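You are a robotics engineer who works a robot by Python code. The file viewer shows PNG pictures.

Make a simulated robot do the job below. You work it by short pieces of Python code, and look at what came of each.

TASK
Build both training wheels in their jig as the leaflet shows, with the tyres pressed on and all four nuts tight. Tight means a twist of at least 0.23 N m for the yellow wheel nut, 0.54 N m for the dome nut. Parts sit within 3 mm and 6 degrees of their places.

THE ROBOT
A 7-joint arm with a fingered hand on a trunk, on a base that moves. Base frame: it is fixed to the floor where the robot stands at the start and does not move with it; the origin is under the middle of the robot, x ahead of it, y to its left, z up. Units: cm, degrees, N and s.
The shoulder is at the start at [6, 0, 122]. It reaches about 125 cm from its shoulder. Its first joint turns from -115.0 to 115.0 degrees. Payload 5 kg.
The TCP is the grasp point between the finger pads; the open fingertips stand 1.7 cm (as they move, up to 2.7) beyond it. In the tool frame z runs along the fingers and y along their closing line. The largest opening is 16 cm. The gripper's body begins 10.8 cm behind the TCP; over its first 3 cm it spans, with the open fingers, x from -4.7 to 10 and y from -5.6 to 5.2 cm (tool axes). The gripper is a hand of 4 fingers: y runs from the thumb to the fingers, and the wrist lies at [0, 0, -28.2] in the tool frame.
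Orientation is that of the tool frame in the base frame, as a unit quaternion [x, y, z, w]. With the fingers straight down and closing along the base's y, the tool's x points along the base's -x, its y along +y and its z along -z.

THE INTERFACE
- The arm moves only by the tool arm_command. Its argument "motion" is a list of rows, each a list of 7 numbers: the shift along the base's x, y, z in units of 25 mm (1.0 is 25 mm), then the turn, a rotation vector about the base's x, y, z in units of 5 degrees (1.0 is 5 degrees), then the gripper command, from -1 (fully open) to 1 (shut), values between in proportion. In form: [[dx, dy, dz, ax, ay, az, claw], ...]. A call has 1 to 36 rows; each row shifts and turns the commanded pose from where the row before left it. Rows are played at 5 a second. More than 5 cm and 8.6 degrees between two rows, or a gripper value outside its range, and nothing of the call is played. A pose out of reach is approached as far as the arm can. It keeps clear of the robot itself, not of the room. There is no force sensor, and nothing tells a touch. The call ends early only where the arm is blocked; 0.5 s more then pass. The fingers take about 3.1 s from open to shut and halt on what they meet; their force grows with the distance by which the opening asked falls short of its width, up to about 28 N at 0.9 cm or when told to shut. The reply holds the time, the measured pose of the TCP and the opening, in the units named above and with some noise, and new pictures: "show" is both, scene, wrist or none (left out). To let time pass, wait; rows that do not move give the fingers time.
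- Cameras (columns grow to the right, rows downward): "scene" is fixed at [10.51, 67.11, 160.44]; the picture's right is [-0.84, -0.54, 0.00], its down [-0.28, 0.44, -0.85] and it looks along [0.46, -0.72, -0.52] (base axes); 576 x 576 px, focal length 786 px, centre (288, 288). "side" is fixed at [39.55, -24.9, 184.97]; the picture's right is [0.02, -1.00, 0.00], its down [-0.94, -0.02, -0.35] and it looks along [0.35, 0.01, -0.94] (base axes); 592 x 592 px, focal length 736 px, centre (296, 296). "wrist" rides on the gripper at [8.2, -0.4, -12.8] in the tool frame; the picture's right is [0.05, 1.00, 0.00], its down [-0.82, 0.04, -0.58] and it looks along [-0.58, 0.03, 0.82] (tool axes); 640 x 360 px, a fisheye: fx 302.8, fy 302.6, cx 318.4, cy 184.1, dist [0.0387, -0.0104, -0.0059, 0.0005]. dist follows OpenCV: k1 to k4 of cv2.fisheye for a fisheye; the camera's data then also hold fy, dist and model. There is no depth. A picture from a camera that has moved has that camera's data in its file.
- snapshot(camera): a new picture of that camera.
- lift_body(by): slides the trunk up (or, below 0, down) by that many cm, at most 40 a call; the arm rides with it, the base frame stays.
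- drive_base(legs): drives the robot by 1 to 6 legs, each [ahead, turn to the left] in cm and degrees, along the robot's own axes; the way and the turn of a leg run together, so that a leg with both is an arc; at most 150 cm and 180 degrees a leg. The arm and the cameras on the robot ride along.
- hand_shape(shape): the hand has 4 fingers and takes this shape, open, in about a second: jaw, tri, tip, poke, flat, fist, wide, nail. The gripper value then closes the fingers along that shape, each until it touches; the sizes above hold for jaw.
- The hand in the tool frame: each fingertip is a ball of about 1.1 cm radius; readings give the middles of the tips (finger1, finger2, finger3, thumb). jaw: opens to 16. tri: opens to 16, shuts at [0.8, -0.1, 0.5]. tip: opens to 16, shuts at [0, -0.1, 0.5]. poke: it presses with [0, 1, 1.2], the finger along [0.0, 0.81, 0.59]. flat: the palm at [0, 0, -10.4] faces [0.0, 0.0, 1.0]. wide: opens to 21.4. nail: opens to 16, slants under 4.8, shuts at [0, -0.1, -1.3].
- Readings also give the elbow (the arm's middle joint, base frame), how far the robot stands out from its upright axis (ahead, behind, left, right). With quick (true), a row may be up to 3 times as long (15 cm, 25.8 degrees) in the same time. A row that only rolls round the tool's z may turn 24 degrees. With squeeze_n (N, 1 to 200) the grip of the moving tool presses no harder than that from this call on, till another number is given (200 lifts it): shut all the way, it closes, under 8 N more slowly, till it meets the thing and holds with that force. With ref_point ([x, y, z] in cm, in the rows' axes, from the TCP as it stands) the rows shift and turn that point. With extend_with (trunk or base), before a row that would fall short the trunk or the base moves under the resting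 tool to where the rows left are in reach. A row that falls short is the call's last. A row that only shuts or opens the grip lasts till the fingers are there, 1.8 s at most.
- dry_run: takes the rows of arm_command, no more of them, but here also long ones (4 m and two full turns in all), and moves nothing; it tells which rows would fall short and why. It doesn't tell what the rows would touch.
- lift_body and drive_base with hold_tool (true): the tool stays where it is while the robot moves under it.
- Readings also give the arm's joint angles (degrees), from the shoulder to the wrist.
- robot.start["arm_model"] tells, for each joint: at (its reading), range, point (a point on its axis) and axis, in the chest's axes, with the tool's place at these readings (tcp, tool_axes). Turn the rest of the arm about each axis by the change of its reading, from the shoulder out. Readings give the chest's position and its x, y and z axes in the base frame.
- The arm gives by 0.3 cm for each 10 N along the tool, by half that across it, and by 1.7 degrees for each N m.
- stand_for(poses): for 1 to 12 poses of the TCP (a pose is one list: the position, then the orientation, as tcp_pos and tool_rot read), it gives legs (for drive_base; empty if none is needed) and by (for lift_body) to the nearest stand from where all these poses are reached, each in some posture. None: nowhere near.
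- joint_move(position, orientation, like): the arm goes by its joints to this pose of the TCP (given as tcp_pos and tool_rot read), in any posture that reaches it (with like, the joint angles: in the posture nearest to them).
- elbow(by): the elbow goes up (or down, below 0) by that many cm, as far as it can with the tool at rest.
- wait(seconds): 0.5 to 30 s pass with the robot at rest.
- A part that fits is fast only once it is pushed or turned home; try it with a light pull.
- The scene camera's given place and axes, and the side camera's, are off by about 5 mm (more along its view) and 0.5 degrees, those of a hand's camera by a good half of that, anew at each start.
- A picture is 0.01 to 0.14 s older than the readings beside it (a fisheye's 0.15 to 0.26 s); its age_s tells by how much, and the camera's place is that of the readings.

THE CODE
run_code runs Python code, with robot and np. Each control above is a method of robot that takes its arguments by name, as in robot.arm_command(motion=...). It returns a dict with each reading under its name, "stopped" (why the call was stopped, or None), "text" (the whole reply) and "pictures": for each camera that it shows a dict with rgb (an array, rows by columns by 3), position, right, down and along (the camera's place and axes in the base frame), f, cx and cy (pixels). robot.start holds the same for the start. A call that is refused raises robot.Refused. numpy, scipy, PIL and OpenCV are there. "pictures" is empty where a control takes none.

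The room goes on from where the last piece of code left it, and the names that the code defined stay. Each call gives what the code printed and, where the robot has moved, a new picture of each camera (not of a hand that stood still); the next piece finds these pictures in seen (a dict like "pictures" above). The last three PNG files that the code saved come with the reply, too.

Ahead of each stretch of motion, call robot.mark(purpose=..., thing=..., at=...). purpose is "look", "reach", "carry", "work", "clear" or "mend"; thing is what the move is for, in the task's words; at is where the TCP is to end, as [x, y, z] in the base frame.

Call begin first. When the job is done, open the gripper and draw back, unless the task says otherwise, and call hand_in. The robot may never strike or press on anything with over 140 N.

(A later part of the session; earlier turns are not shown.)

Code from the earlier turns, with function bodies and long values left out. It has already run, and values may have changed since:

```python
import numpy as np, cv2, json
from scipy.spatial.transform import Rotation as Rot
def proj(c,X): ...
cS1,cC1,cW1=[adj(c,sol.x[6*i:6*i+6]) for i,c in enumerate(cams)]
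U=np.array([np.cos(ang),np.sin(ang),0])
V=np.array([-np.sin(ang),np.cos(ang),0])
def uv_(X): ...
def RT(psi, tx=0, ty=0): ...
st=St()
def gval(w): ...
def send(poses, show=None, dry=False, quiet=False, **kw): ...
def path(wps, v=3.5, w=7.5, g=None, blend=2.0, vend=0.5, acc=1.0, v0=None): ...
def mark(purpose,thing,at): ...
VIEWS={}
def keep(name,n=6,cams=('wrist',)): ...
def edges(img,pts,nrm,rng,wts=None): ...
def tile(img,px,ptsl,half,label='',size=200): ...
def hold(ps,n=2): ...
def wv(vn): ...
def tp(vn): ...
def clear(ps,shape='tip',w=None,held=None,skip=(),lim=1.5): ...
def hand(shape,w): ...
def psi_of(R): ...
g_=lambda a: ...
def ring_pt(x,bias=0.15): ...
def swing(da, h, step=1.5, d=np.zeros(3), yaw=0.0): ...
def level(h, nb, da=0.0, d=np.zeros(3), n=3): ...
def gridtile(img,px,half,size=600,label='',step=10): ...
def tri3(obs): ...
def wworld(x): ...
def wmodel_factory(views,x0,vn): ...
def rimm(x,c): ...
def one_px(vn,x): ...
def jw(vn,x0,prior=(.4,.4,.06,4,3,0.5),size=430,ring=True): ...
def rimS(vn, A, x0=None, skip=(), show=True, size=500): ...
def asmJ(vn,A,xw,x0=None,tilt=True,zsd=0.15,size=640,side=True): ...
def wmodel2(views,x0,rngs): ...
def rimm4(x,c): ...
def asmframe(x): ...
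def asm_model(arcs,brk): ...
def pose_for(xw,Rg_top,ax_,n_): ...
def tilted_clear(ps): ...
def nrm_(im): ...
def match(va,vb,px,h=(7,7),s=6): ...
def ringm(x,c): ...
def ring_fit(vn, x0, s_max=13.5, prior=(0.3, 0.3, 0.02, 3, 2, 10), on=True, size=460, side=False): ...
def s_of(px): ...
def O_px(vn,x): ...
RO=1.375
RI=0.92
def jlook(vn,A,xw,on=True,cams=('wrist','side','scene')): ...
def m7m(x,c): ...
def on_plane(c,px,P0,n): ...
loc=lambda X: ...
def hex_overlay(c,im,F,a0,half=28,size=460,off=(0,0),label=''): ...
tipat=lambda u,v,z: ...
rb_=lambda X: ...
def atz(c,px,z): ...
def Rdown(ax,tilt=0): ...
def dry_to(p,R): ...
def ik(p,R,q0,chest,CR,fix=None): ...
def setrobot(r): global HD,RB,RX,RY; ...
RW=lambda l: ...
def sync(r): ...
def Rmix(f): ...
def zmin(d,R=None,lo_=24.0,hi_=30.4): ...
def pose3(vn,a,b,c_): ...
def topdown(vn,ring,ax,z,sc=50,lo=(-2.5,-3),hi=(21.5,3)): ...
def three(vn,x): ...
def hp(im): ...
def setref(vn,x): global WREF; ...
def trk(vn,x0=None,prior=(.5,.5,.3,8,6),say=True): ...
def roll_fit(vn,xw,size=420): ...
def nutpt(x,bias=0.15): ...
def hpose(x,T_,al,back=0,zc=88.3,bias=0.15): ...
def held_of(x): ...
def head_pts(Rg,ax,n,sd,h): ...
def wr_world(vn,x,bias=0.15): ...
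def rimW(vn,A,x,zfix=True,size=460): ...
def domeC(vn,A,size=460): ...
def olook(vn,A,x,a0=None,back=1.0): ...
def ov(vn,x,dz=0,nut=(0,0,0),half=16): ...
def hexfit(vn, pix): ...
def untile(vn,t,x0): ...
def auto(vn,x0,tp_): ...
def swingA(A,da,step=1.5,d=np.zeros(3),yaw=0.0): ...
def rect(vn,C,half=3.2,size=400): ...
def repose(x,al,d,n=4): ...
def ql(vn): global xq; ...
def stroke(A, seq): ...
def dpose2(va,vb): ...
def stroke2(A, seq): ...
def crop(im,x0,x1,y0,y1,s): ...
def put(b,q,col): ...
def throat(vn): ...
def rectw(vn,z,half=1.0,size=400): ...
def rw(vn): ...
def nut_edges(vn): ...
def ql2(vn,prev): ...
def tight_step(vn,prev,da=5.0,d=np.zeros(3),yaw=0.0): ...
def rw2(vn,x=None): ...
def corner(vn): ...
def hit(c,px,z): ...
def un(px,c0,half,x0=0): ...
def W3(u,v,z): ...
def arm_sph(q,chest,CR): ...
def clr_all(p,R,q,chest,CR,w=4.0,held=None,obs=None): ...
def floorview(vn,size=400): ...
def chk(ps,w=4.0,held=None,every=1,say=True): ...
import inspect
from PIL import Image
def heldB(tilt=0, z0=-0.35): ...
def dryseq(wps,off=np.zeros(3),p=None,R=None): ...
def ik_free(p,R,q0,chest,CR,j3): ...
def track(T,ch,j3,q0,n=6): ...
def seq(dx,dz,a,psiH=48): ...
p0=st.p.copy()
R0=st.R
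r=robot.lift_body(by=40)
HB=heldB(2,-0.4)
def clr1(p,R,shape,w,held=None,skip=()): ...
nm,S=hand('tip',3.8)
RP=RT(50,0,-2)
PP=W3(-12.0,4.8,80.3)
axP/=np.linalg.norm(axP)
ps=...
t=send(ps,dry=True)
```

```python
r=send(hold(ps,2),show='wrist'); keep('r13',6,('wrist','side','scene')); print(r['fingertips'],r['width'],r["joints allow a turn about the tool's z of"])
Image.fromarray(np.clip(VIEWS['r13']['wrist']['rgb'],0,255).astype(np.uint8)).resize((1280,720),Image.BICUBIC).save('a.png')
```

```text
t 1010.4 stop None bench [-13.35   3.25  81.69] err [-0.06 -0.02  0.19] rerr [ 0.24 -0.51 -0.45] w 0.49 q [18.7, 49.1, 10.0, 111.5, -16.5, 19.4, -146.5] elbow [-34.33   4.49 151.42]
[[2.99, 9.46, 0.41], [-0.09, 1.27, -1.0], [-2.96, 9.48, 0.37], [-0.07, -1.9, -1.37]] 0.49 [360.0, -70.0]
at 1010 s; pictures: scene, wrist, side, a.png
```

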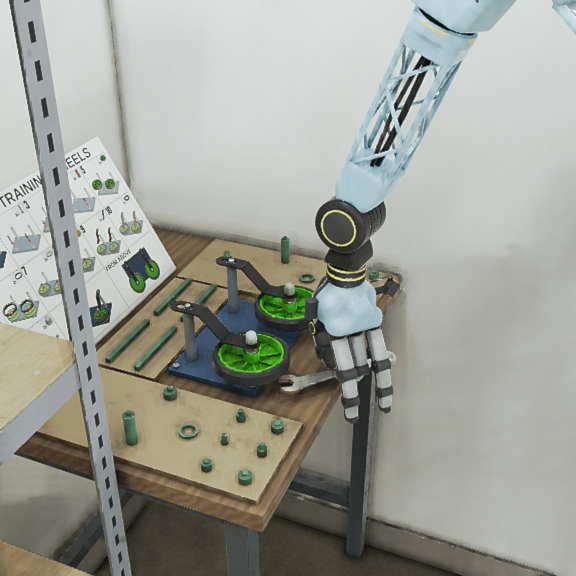

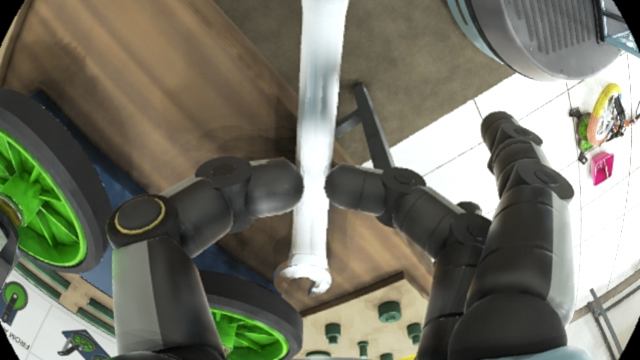

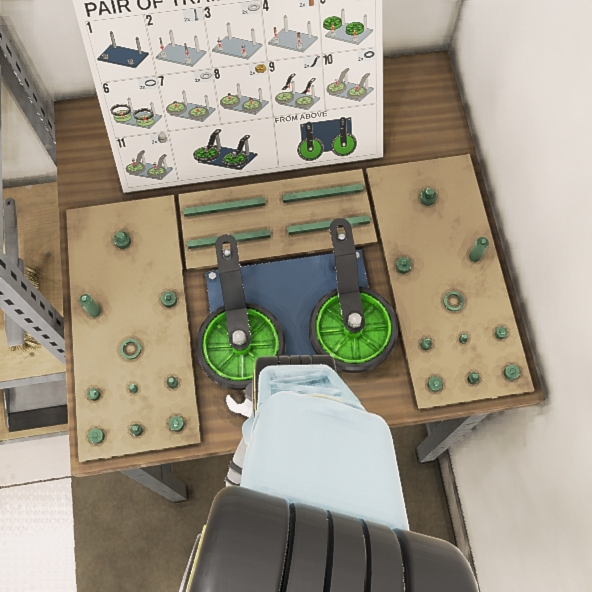

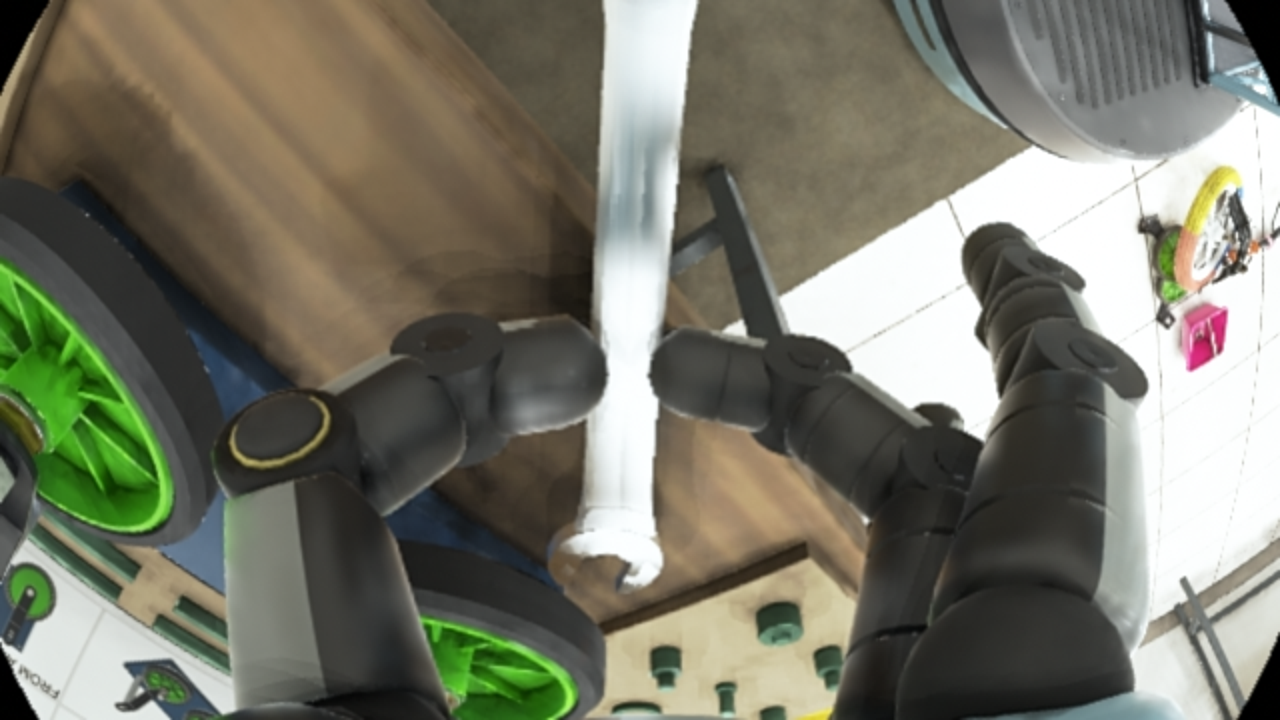

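```python
c,im=wv('r13'); I=cv2.resize(g_(im),None,fx=2,fy=2,interpolation=cv2.INTER_CUBIC).copy()
def dots(I,c,P_,col,s=2):
    for q in proj(c,np.array(P_)): cv2.circle(I,(int(q[0]*s+(s-1)/2),int(q[1]*s+(s-1)/2)),2,col,-1)
dots(I,c,[W3(-14.1,v,80.23) for v in np.arange(-8,25,1.)],(255,0,0))
dots(I,c,[W3(-3.5,v,80.23) for v in np.arange(-12,13,1.)],(255,255,0))
p,R=tp('r13'); dots(I,c,[p+R.apply([-8.65+1.93*np.cos(a),-0.2+1.93*np.sin(a),-0.3]) for a in np.linspace(0,6.28,24)],(255,0,255))
Image.fromarray(I).save('a.png')
```

```text
at 1010 s; pictures: a.png
```

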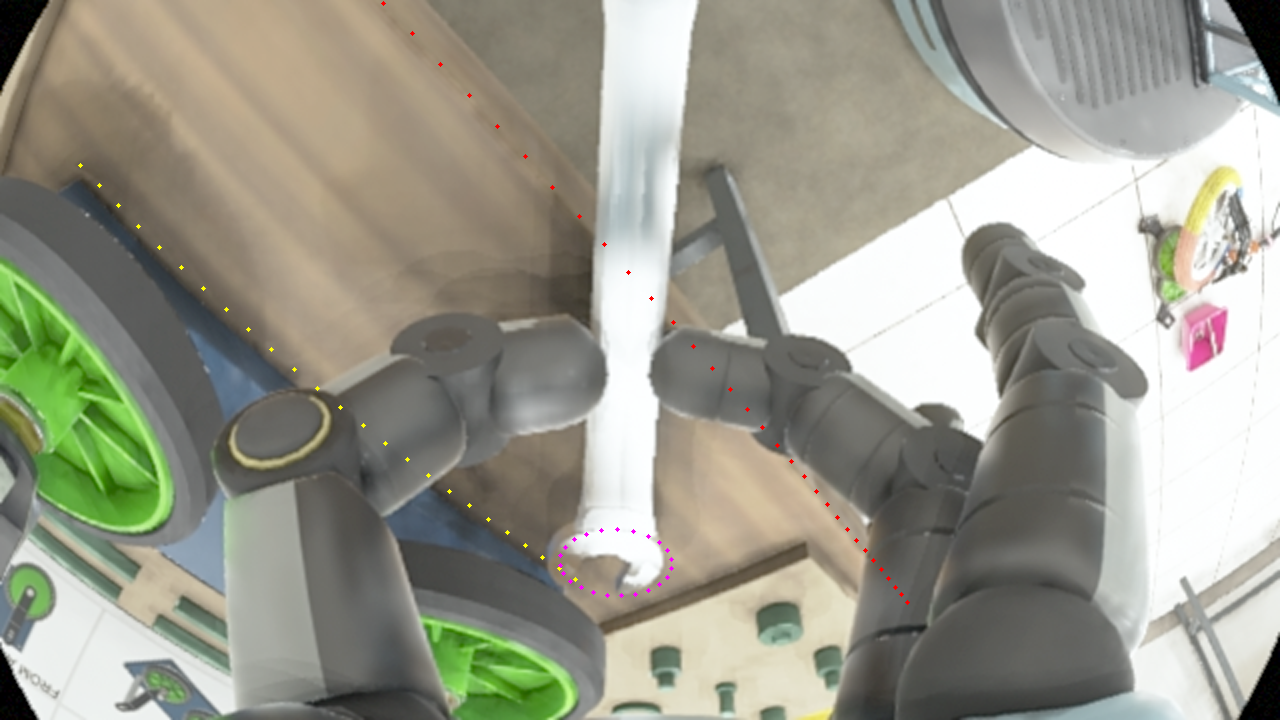

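```python
st.p=st.p+[0,0,0.2]
PP=W3(-12.05,4.8,80.36)
mark('mend','wrench',PP)
ps=[(PP+axP*a+[0,0,z],RP,1.0) for a,z in ((1.6,1.25),(1.0,1.0),(0.45,0.7),(0.1,0.4),(0,0.15),(0,0))]
t=send(ps,dry=True); assert t.startswith('every'),t
r=send(hold(ps,2),show='wrist'); keep('r14',6); print(r['fingertips'],r['width'])
Image.fromarray(np.hstack([np.clip(VIEWS[v]['wrist']['rgb'],0,255).astype(np.uint8)[:,200:440] for v in ('r13','r14')])).resize((1200,900),Image.BICUBIC).save('a.png')
```

```text
t 1012.1 stop None bench [-12.18   4.74  80.14] err [-0.11 -0.08 -0.22] rerr [-0.05 -0.12  0.07] w 0.49 q [16.3, 50.9, 9.5, 109.9, -16.8, 19.6, -144.9] elbow [-32.77   5.89 149.76]
[[2.99, 9.46, 0.41], [-0.09, 1.27, -1.0], [-2.96, 9.48, 0.37], [-0.07, -1.9, -1.37]] 0.49
at 1012 s; pictures: scene, wrist, side, a.png
```

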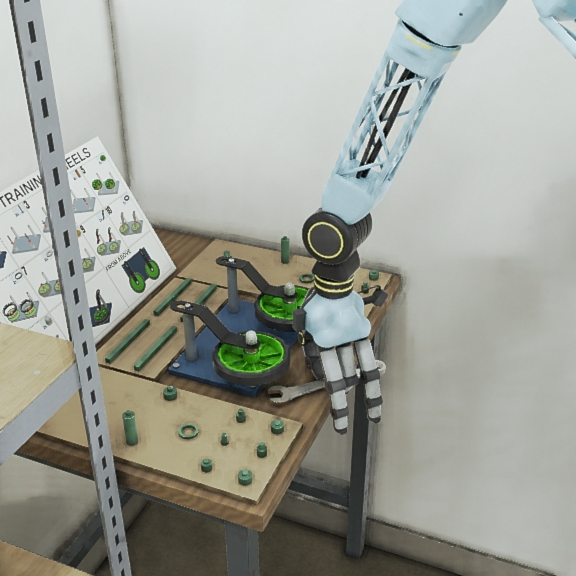

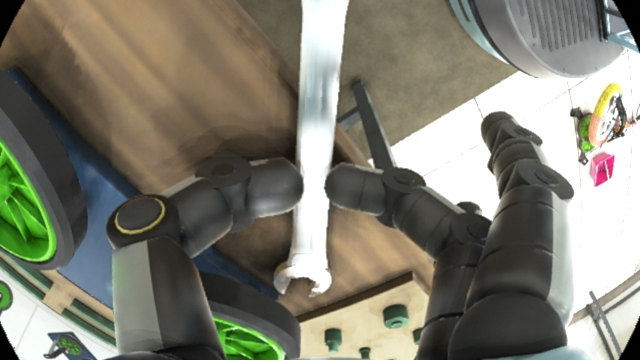

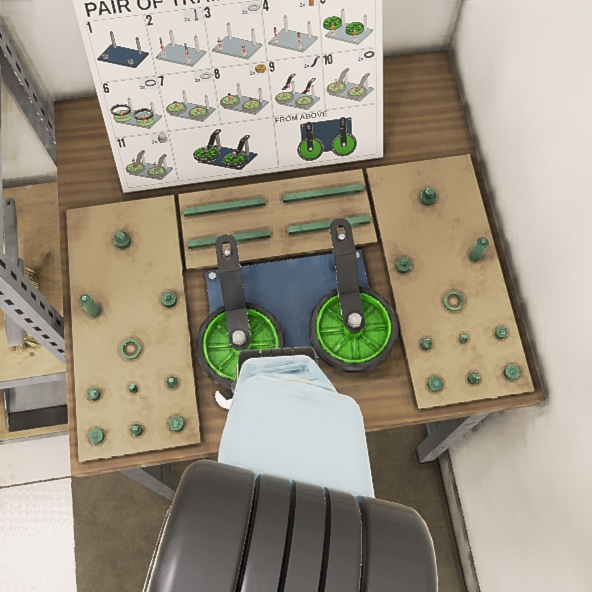

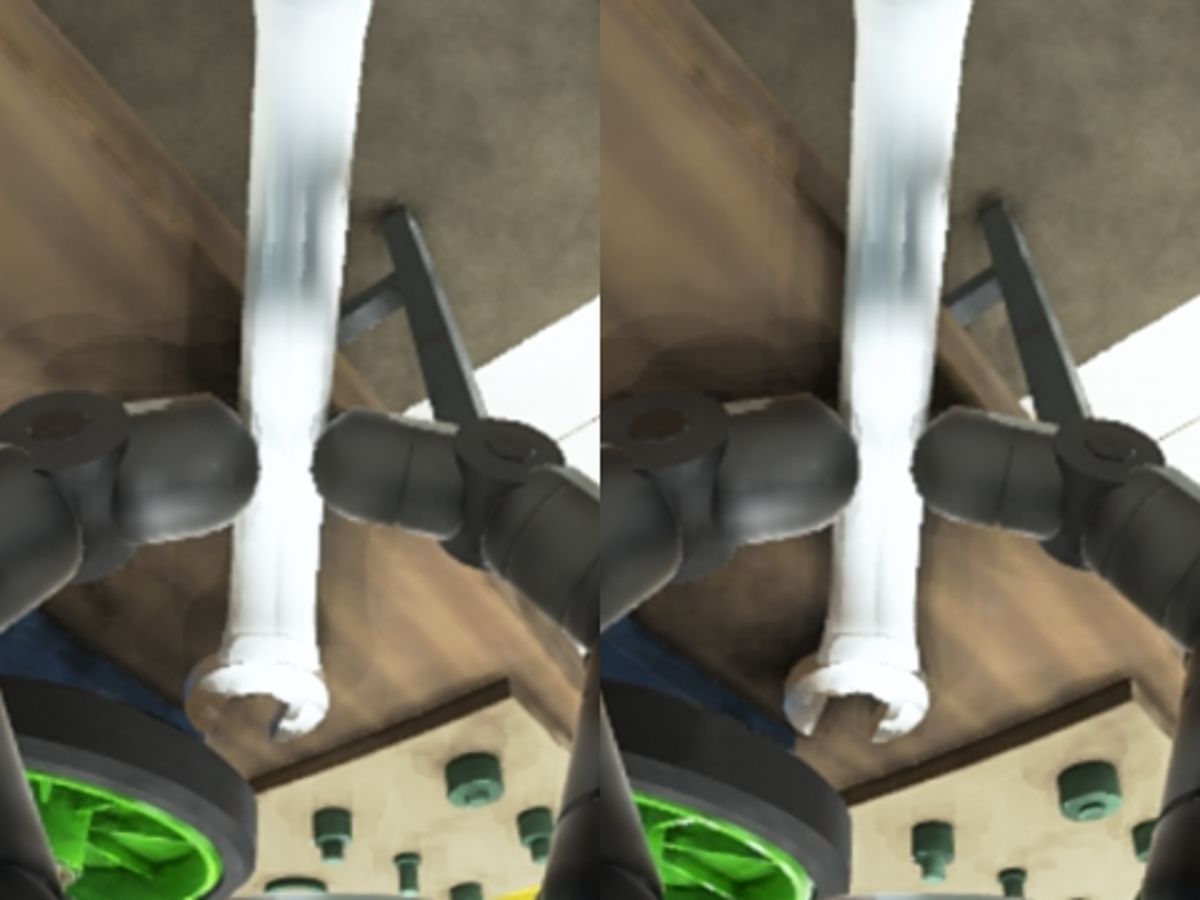

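```python
st.p=st.p-[0,0,0.1]
g=gval(2.9); p0=st.p.copy(); RQ=RT(50)
ringE=PP*[1,1,0]+axP*9.75+RP.apply([0,0.1,0])*[1,1,0]
mark('mend','wrench',ringE+[0,0,83.6])
r=send([(p0,st.R,g)]*2,quiet=True); print(r['width'])
assert r['width']>2.4
ps=path([(p0+[0,0,1.6],st.R),(ringE+[0,0,83.6],RQ)],v=2.5,acc=0.6,blend=1.0,g=gval(3.5))
print(clear(ps,'nail',3.5,None,('table',),lim=3)[:4]); t=send(ps,dry=True); assert t.startswith('every'),t
r=send(hold(ps,2),show='wrist'); keep('r15',8,('wrist','side','scene')); print(r['fingertips'],r['width'])
Image.fromarray(np.clip(VIEWS['r15']['wrist']['rgb'],0,255).astype(np.uint8)).resize((1280,720),Image.BICUBIC).save('a.png')
print(clr1(st.p,st.R,'tip',16))
```

```text
2.88
[((2.13, 'thumb', 0), 'asmR'), ((2.44, 'thumb', 0), 'asmL')]
t 1016.1 stop None bench [-18.57  -2.58  83.6 ] err [-0.17 -0.01 -0.  ] rerr [ 0.03 -0.35 -0.13] w 3.31 q [23.8, 45.8, 8.5, 115.1, -18.1, 20.0, -151.0] elbow [-38.15   2.49 153.29]
[[2.97, 12.3, -1.48], [0.07, 2.78, -1.12], [-3.05, 12.41, -1.47], [-0.01, -2.97, -1.42]] 3.31
[((2.37, 'thumb', 0), 'table')]
at 1016 s; pictures: scene, wrist, side, a.png
```

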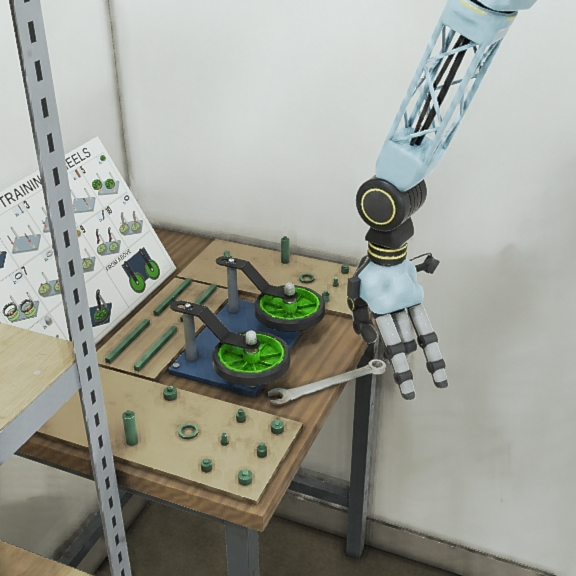

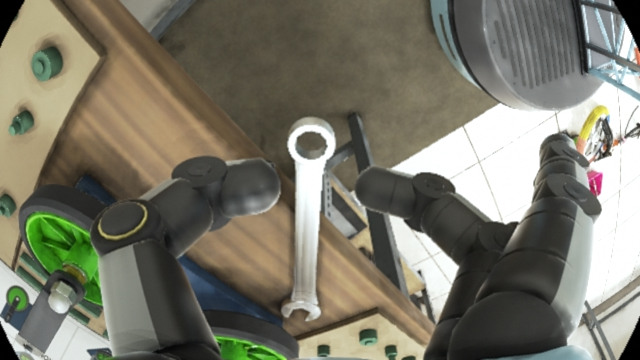

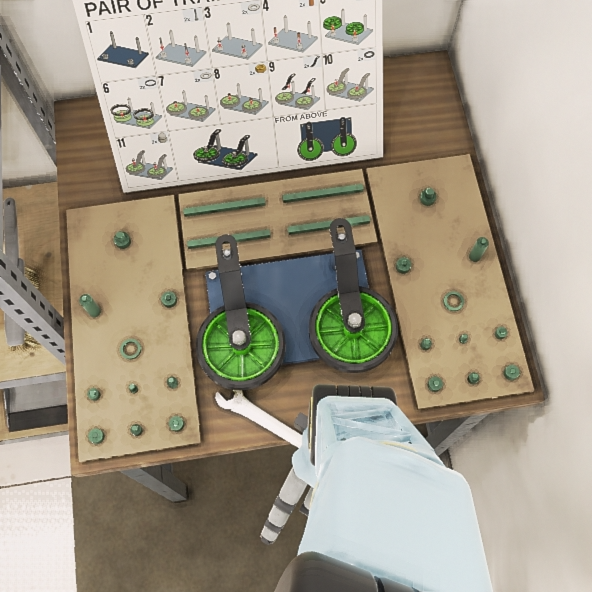

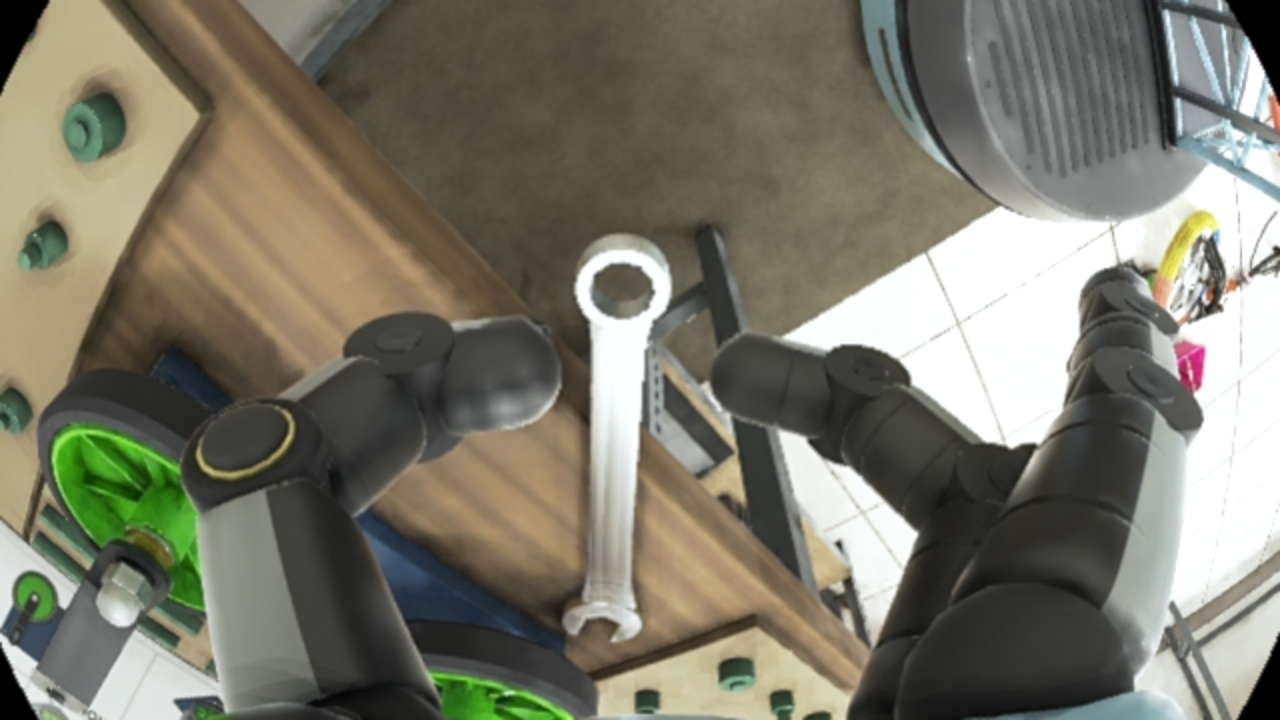

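```python
print(RO,RI); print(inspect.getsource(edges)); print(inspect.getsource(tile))
c,im=wv('r15')
C0=hit(c,(311.3,143.0),80.95); print(uv_(C0),uv_(ringE))
def circ(C,r,z=None,n=48):
    a=np.linspace(0,2*np.pi,n,endpoint=False); P_=C+r*np.c_[np.cos(a),np.sin(a),0*a]
    if z is not None: P_[:,2]=z
    return P_
I=cv2.resize(np.clip(im,0,255).astype(np.uint8)[105:185,272:352],None,fx=12,fy=12,interpolation=cv2.INTER_CUBIC).copy()
for P_,col in ((circ(C0,RO),(255,0,0)),(circ(C0,RI),(255,0,0)),(circ(C0,RO,80.95-1.06),(0,0,255)),(circ(C0,RI,80.95-1.06),(0,160,0))):
    for q in proj(c,P_): cv2.circle(I,(int((q[0]-272+.5)*12),int((q[1]-105+.5)*12)),2,col,-1)
Image.fromarray(I).save('a.png')
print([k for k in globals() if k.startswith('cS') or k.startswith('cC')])
```

```text
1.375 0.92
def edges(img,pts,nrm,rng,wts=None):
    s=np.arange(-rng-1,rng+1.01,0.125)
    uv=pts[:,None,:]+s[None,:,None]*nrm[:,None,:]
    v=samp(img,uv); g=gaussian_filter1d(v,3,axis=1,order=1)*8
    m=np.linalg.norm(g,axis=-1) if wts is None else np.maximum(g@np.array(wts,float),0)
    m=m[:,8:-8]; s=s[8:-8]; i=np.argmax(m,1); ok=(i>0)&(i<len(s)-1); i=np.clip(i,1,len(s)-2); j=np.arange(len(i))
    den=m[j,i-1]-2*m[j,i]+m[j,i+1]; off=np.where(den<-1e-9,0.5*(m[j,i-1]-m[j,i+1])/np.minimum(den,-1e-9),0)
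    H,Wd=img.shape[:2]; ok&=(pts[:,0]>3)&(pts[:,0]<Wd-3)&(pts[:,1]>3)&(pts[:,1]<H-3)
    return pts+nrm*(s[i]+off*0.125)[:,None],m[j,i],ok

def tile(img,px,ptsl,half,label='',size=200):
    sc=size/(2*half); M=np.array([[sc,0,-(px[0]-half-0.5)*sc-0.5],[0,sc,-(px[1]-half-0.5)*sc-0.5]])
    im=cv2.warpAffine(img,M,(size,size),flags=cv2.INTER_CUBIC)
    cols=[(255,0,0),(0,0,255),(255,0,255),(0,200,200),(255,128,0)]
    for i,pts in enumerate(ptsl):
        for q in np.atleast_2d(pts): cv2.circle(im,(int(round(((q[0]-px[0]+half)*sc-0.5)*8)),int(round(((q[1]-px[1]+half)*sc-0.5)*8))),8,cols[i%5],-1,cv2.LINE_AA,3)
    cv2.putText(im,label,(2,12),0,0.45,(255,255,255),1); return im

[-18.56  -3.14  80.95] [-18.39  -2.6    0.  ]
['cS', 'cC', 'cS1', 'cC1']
at 1016 s; pictures: a.png
```

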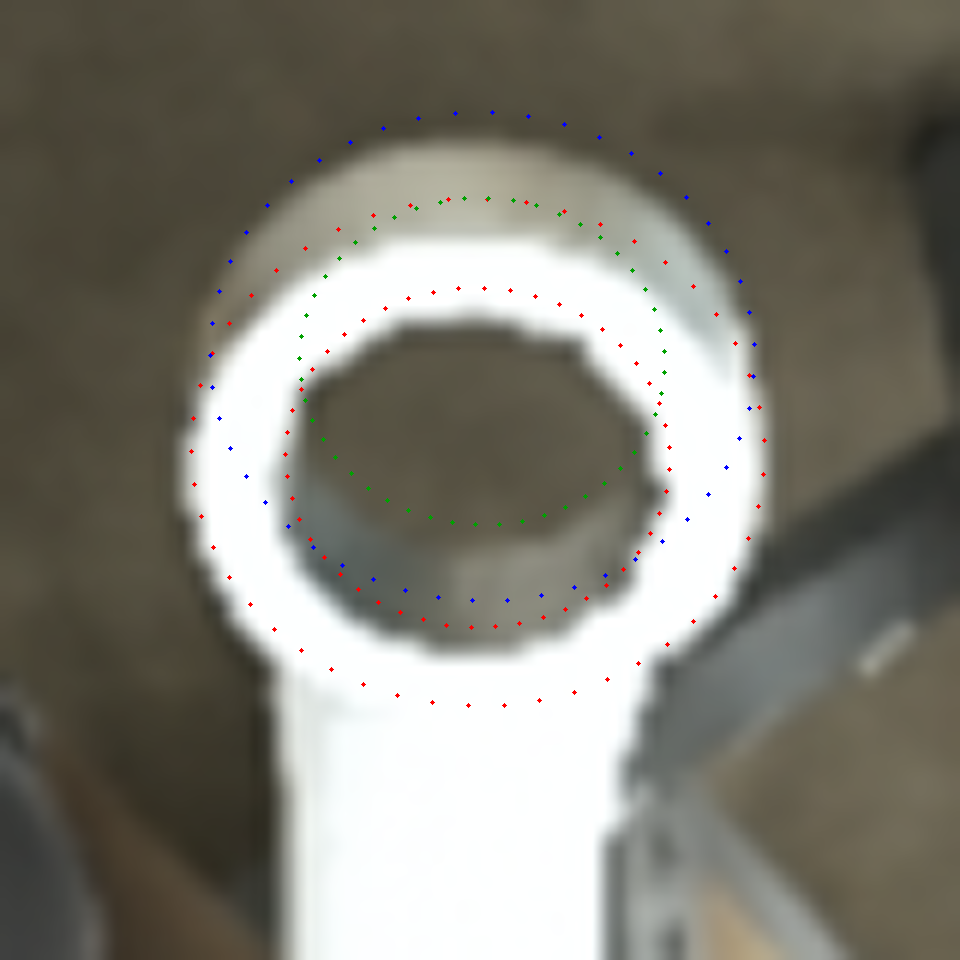

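```python
c,im=wv('r15')
C0=hit(c,(311.0,145.5),80.95); print(uv_(C0))
T=[tile(np.clip(im,0,255).astype(np.uint8),(311,145),[proj(c,circ(C0,RO)),proj(c,circ(C0,RO,80.95-1.06)),proj(c,circ(C0,RI))],40,'wrist',600)]
imS=np.clip(VIEWS['r15']['scene']['rgb'],0,255).astype(np.uint8)
q=proj(cC1,C0); print(q)
T.append(tile(imS,q,[proj(cC1,circ(C0,RO,n=24)),proj(cC1,circ(C0,RO,80.95-1.06,24)),proj(cC1,circ(C0,RI,n=24))],16,'scene',600))
Image.fromarray(np.hstack(T)).save('a.png')
for z in (80.6,80.95,81.3): print(z,proj(cC1,hit(c,(311.0,145.5),z)))
hd=hit(c,(301.5,309),80.88); print('head',uv_(hd),np.linalg.norm(hd-C0))
axW=(hd-C0)*[1,1,0]; axW/=np.linalg.norm(axW); print('azimuth',np.degrees(np.arctan2(axW@V,axW@U)))
Image.fromarray(g_(topdown('r15',C0,axW,80.75,sc=50))).save('b.png')
```

```text
[-18.44  -3.02  80.95]
[377.78 363.84]
80.6 [376.72 365.82]
80.95 [377.78 363.84]
81.3 [378.85 361.85]
head [-6.93 10.24 80.88] 17.562220228208727
azimuth 49.03047987063072
at 1016 s; pictures: a.png, b.png
```

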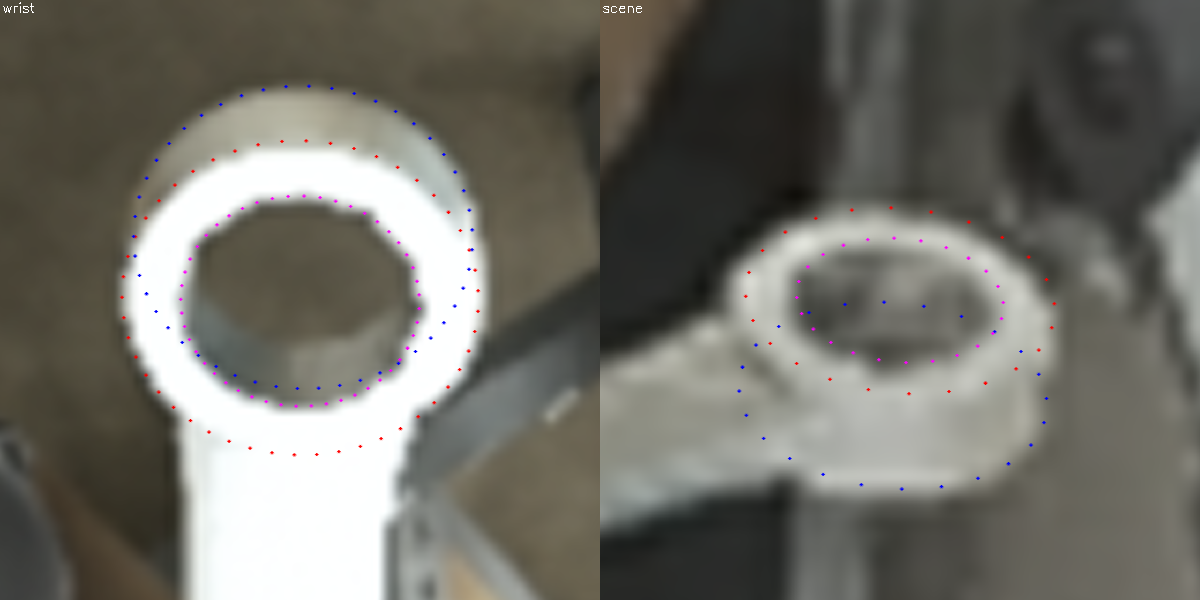

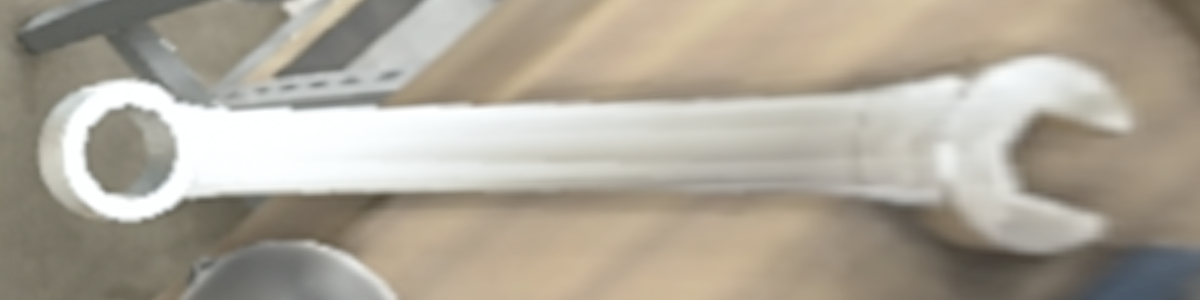

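```python
tips=[(v['r']['width'],v['r']['fingertips'][1],v['r']['fingertips'][3]) for k,v in VIEWS.items() if v['r'].get('shape')=='tip' and 1.7<v['r']['width']<4.2]
A_=np.array([[w]+a+b for w,a,b in tips]); print(len(A_),np.round(A_.mean(0),2),np.round(A_.std(0),2))
CR_=W3(-18.41,-2.99,80.37); RH=RT(49.5,-2,0)
PH=CR_-RH.apply([0.15,-0.1,0.5])+[0.08,0.02,0]
print(uv_(PH),clr1(PH,RH,'tip',3.8))
mark('mend','wrench',PH)
r=robot.hand_shape(shape='tip'); st.g=-1.0; st.last=r
g=gval(3.8); p0=st.p.copy(); R0=st.R; rv=(RH*R0.inv()).as_rotvec()
ps=[(p0,R0,g)]+[((p0*(1-f)+PH*f)*[1,1,0]+[0,0,z],Rot.from_rotvec(rv*f)*R0,g) for f,z in ((0.25,83.45),(0.5,83.2),(0.75,82.9),(1,82.5),(1,81.9),(1,81.3),(1,PH[2]+0.12),(1,PH[2]))]
t=send(ps,dry=True); assert t.startswith('every'),t
r=send(hold(ps,3),show='wrist'); keep('r16',8,('wrist','scene')); print(r['fingertips'],r['width'])
c,im=wv('r16'); p,R=tp('r16'); print('ring in tool',R.inv().apply(CR_-p))
q=proj(c,CR_)
Image.fromarray(tile(np.clip(im,0,255).astype(np.uint8),q,[proj(c,circ(CR_,RO,80.9)),proj(c,circ(CR_,RO,80.9-1.06)),proj(c,circ(CR_,RI,80.9)),proj(c,p+R.apply(np.array(r['fingertips'])[[1,3]]))],85,'wrist',1000)).save('a.png')
```

```text
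9 [ 2.87  0.    2.44  0.62 -0.   -2.71  0.41] [0.67 0.04 0.33 0.03 0.02 0.37 0.04]
[-18.29  -2.82  80.87] [((1.1, 'thumb', 0), 'table')]
t 1021.9 stop None bench [-18.38  -2.88  80.76] err [-0.08 -0.08 -0.11] rerr [-0.16 -0.5  -0.25] w 3.85 q [24.3, 49.4, 8.8, 112.7, -18.2, 20.7, -150.9] elbow [-36.32   1.25 151.05]
[[3.03, 12.53, -1.5], [-0.05, 2.92, 0.6], [-2.96, 12.32, -1.32], [0.02, -3.17, 0.41]] 3.85
ring in tool [ 0.1  -0.06  0.39]
at 1022 s; pictures: scene, wrist, side, a.png
```

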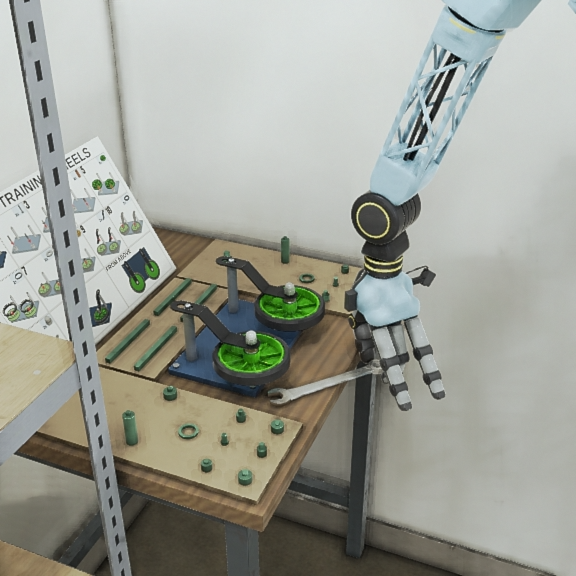

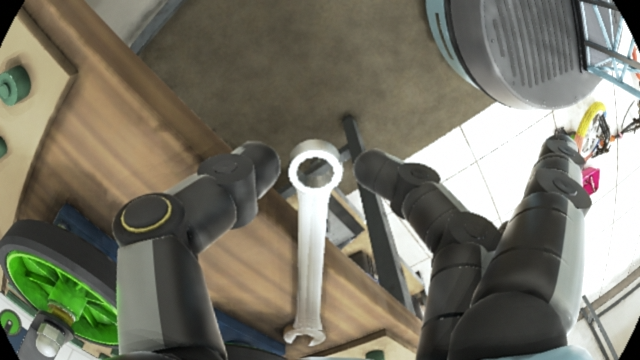

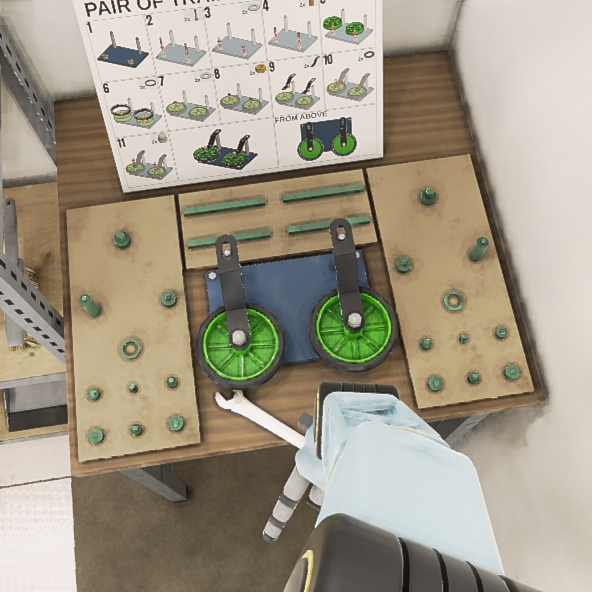

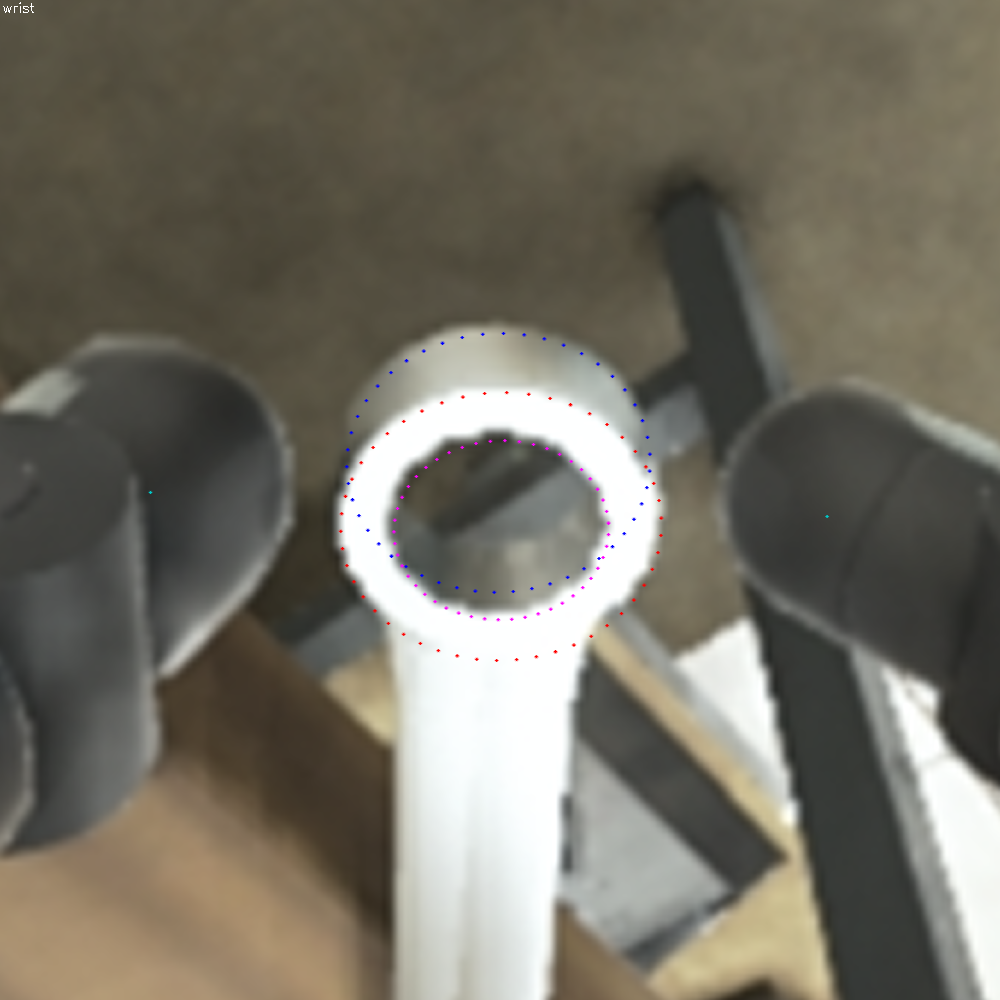

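```python
p0=st.p+[0,0,0.04]
r=send([(p0,st.R,1.0)]*5,show='wrist',squeeze_n=7); keep('r17',8,('wrist','scene')); print(r['fingertips'],r['width'])
def ringview(vn,size=600):
    c,im=wv(vn); p,R=tp(vn); q=proj(c,p+R.apply([0,-0.1,0.5]))
    return tile(np.clip(im,0,255).astype(np.uint8),q,[q],60,vn,size)
Image.fromarray(np.hstack([ringview('r16'),ringview('r17')])).save('a.png')
```

```text
t 1024.3 stop None bench [-18.38  -2.75  80.93] err [-0.1   0.05  0.02] rerr [-0.18 -0.41 -0.15] w 2.03 q [24.3, 49.3, 8.9, 112.7, -18.2, 20.8, -150.9] elbow [-36.47   1.41 151.35]
[[3.06, 9.69, 0.32], [0.01, 1.88, 0.62], [-3.09, 10.17, 0.21], [0.02, -2.38, 0.41]] 2.03
at 1024 s; pictures: scene, wrist, side, a.png
```

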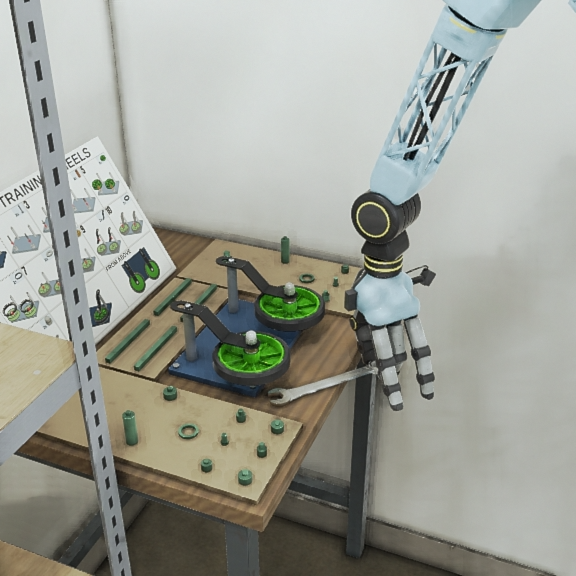

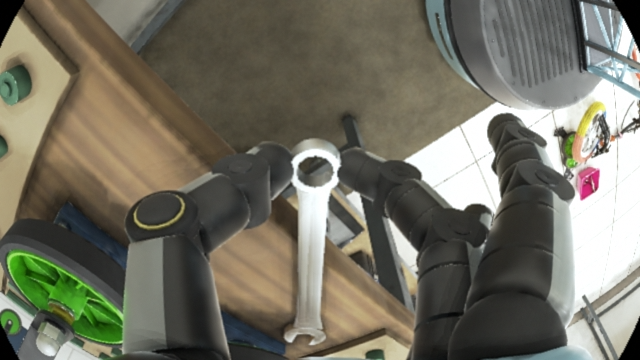

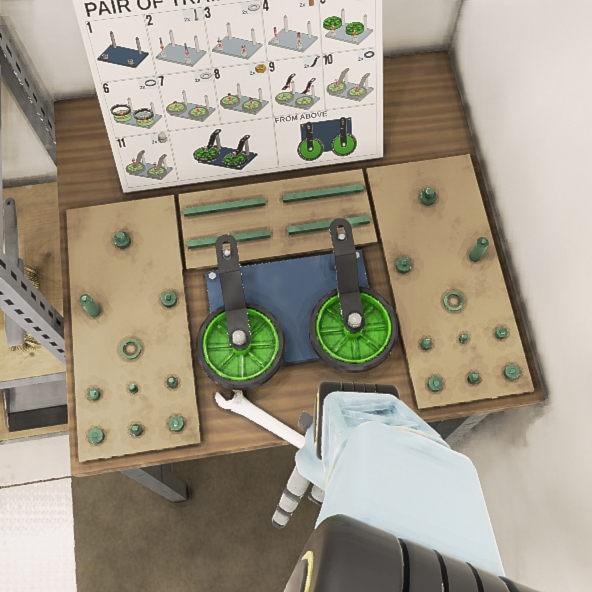

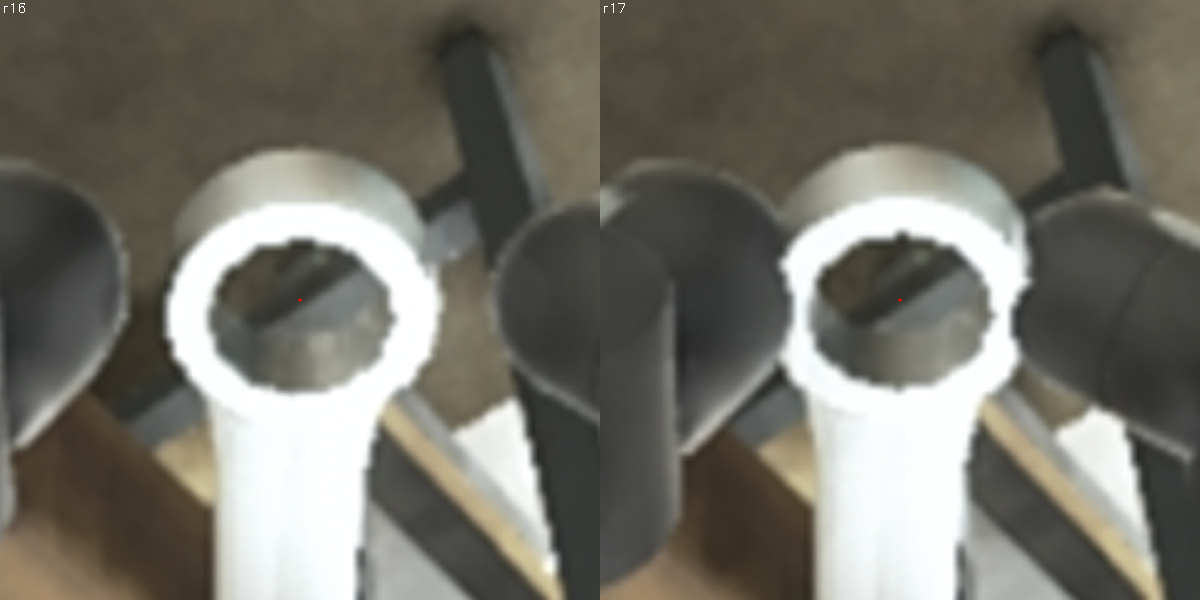

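```python
exH=RH.apply([1,0,0])*[1,1,0]; exH/=np.linalg.norm(exH); p0=st.p.copy()
mark('mend','wrench',p0+exH*4.2+[0,0,5])
ps=path([(p0+exH*0.8+[0,0,0.6],RH),(p0+exH*3.8+[0,0,1.3],RH),(p0+exH*4.2+[0,0,5],RH)],v=1.2,acc=0.4,blend=1.0,vend=0.4)
t=send(ps,dry=True); assert t.startswith('every'),t
r=send(hold(ps,2),show='wrist'); keep('r18',8,('wrist','scene')); print(r['fingertips'],r['width'])
Image.fromarray(np.hstack([ringview('r17'),ringview('r18')])).save('a.png')
```

```text
t 1026.6 stop None bench [-21.14  -6.07  85.87] err [-0.11 -0.08 -0.04] rerr [-0.21 -0.47 -0.16] w 2.01 q [31.2, 43.9, 12.4, 115.3, -20.5, 24.4, -152.8] elbow [-41.41  -0.68 154.81]
[[3.0, 9.48, 0.55], [0.01, 1.88, 0.62], [-3.09, 10.17, 0.21], [0.02, -2.38, 0.41]] 2.01
at 1027 s; pictures: scene, wrist, side, a.png
```

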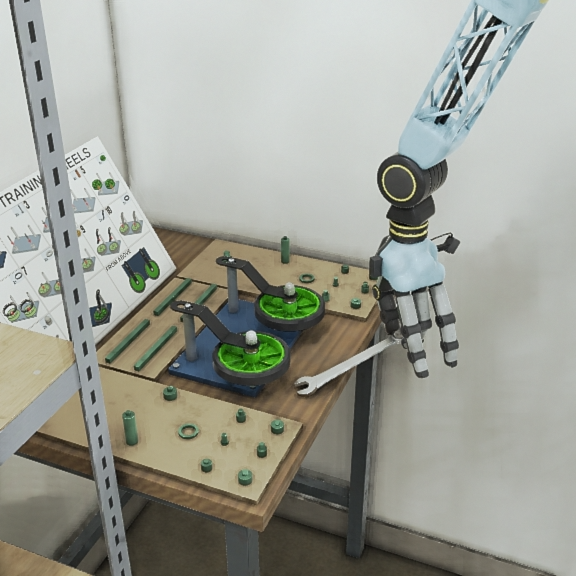

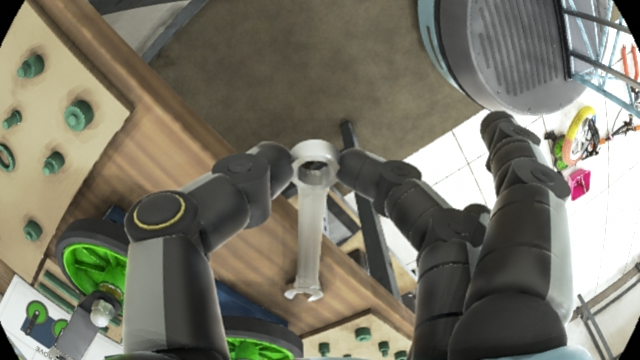

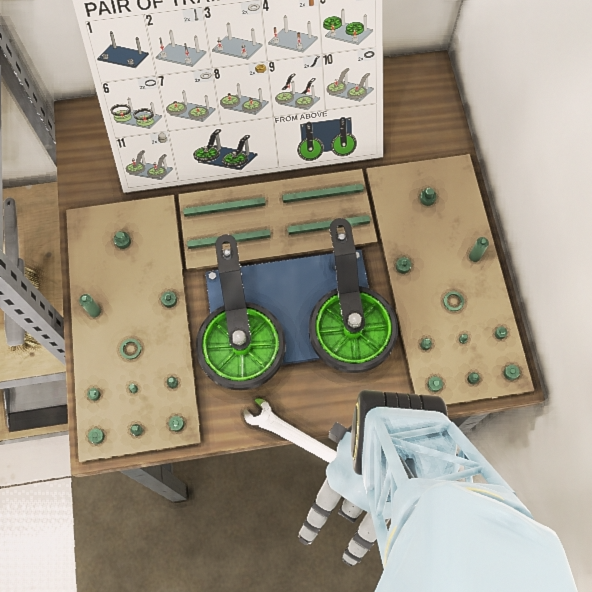

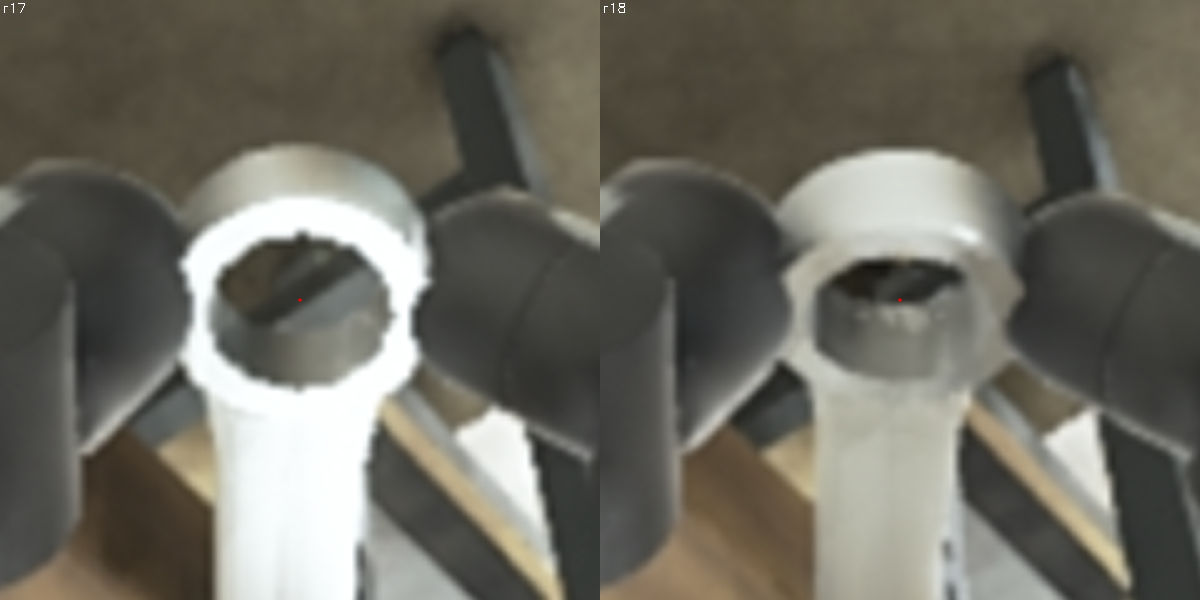

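```python
P2=W3(-20.2,-5.8,95.5)
mark('mend','wrench',P2)
ps=path([(P2,RH)],v=1.5,acc=0.5,vend=0.4)
t=send(ps,dry=True); assert t.startswith('every'),t
r=send(hold(ps,2),show='wrist'); keep('r19',8,('wrist','scene','side')); print(r['fingertips'],r['width'],r["joints allow a turn about the tool's z of"])
def wmodel(vn,th,off=(0.1,-0.1,0.45)):
    # th: angle of the handle in the tool's x-z plane, 0 = -x, 90 = +z, 180 = +x
    p,R=tp(vn); a=np.radians(th); d=np.array([-np.cos(a),0,np.sin(a)]); o=np.array(off)
    pts=[o+d*s for s in np.arange(0,17,1.5)]+[o+d*(18.4+1.93*np.cos(b))+[0,1.93*np.sin(b),0] for b in np.linspace(0,6.28,16,endpoint=False)]
    return p+R.apply(np.array(pts))
def wshow(vn,th):
    c,im=wv(vn); P_=wmodel(vn,th); imS=np.clip(VIEWS[vn]['scene']['rgb'],0,255).astype(np.uint8)
    qs=proj(cC1,P_); qw=proj(c,P_)
    print('head centre',np.round(uv_(P_[12:].mean(0)),1),'lowest %.2f'%P_[:,2].min())
    Image.fromarray(np.hstack([tile(g_(im),(315,170),[qw],130,vn,600),tile(imS,(qs[0]+qs[12])/2,[qs],85,'scene',600)])).save('a.png')
wshow('r19',47)
Image.fromarray(np.hstack([ringview('r18'),ringview('r19')])).save('b.png')
```

```text
t 1028.9 stop None bench [-20.25  -5.91  95.45] err [-0.03 -0.12 -0.05] rerr [-0.17 -0.54 -0.22] w 2.0 q [34.8, 35.2, 17.7, 115.1, -17.7, 33.8, -154.7] elbow [-46.84   1.97 160.42]
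[[3.0, 9.48, 0.55], [0.01, 1.88, 0.62], [-3.09, 10.17, 0.21], [0.02, -2.38, 0.41]] 2.0 [360.0, -60.0]
head centre [-12.3   3.7  81.6] lowest 80.17
at 1029 s; pictures: scene, wrist, side, a.png, b.png
```

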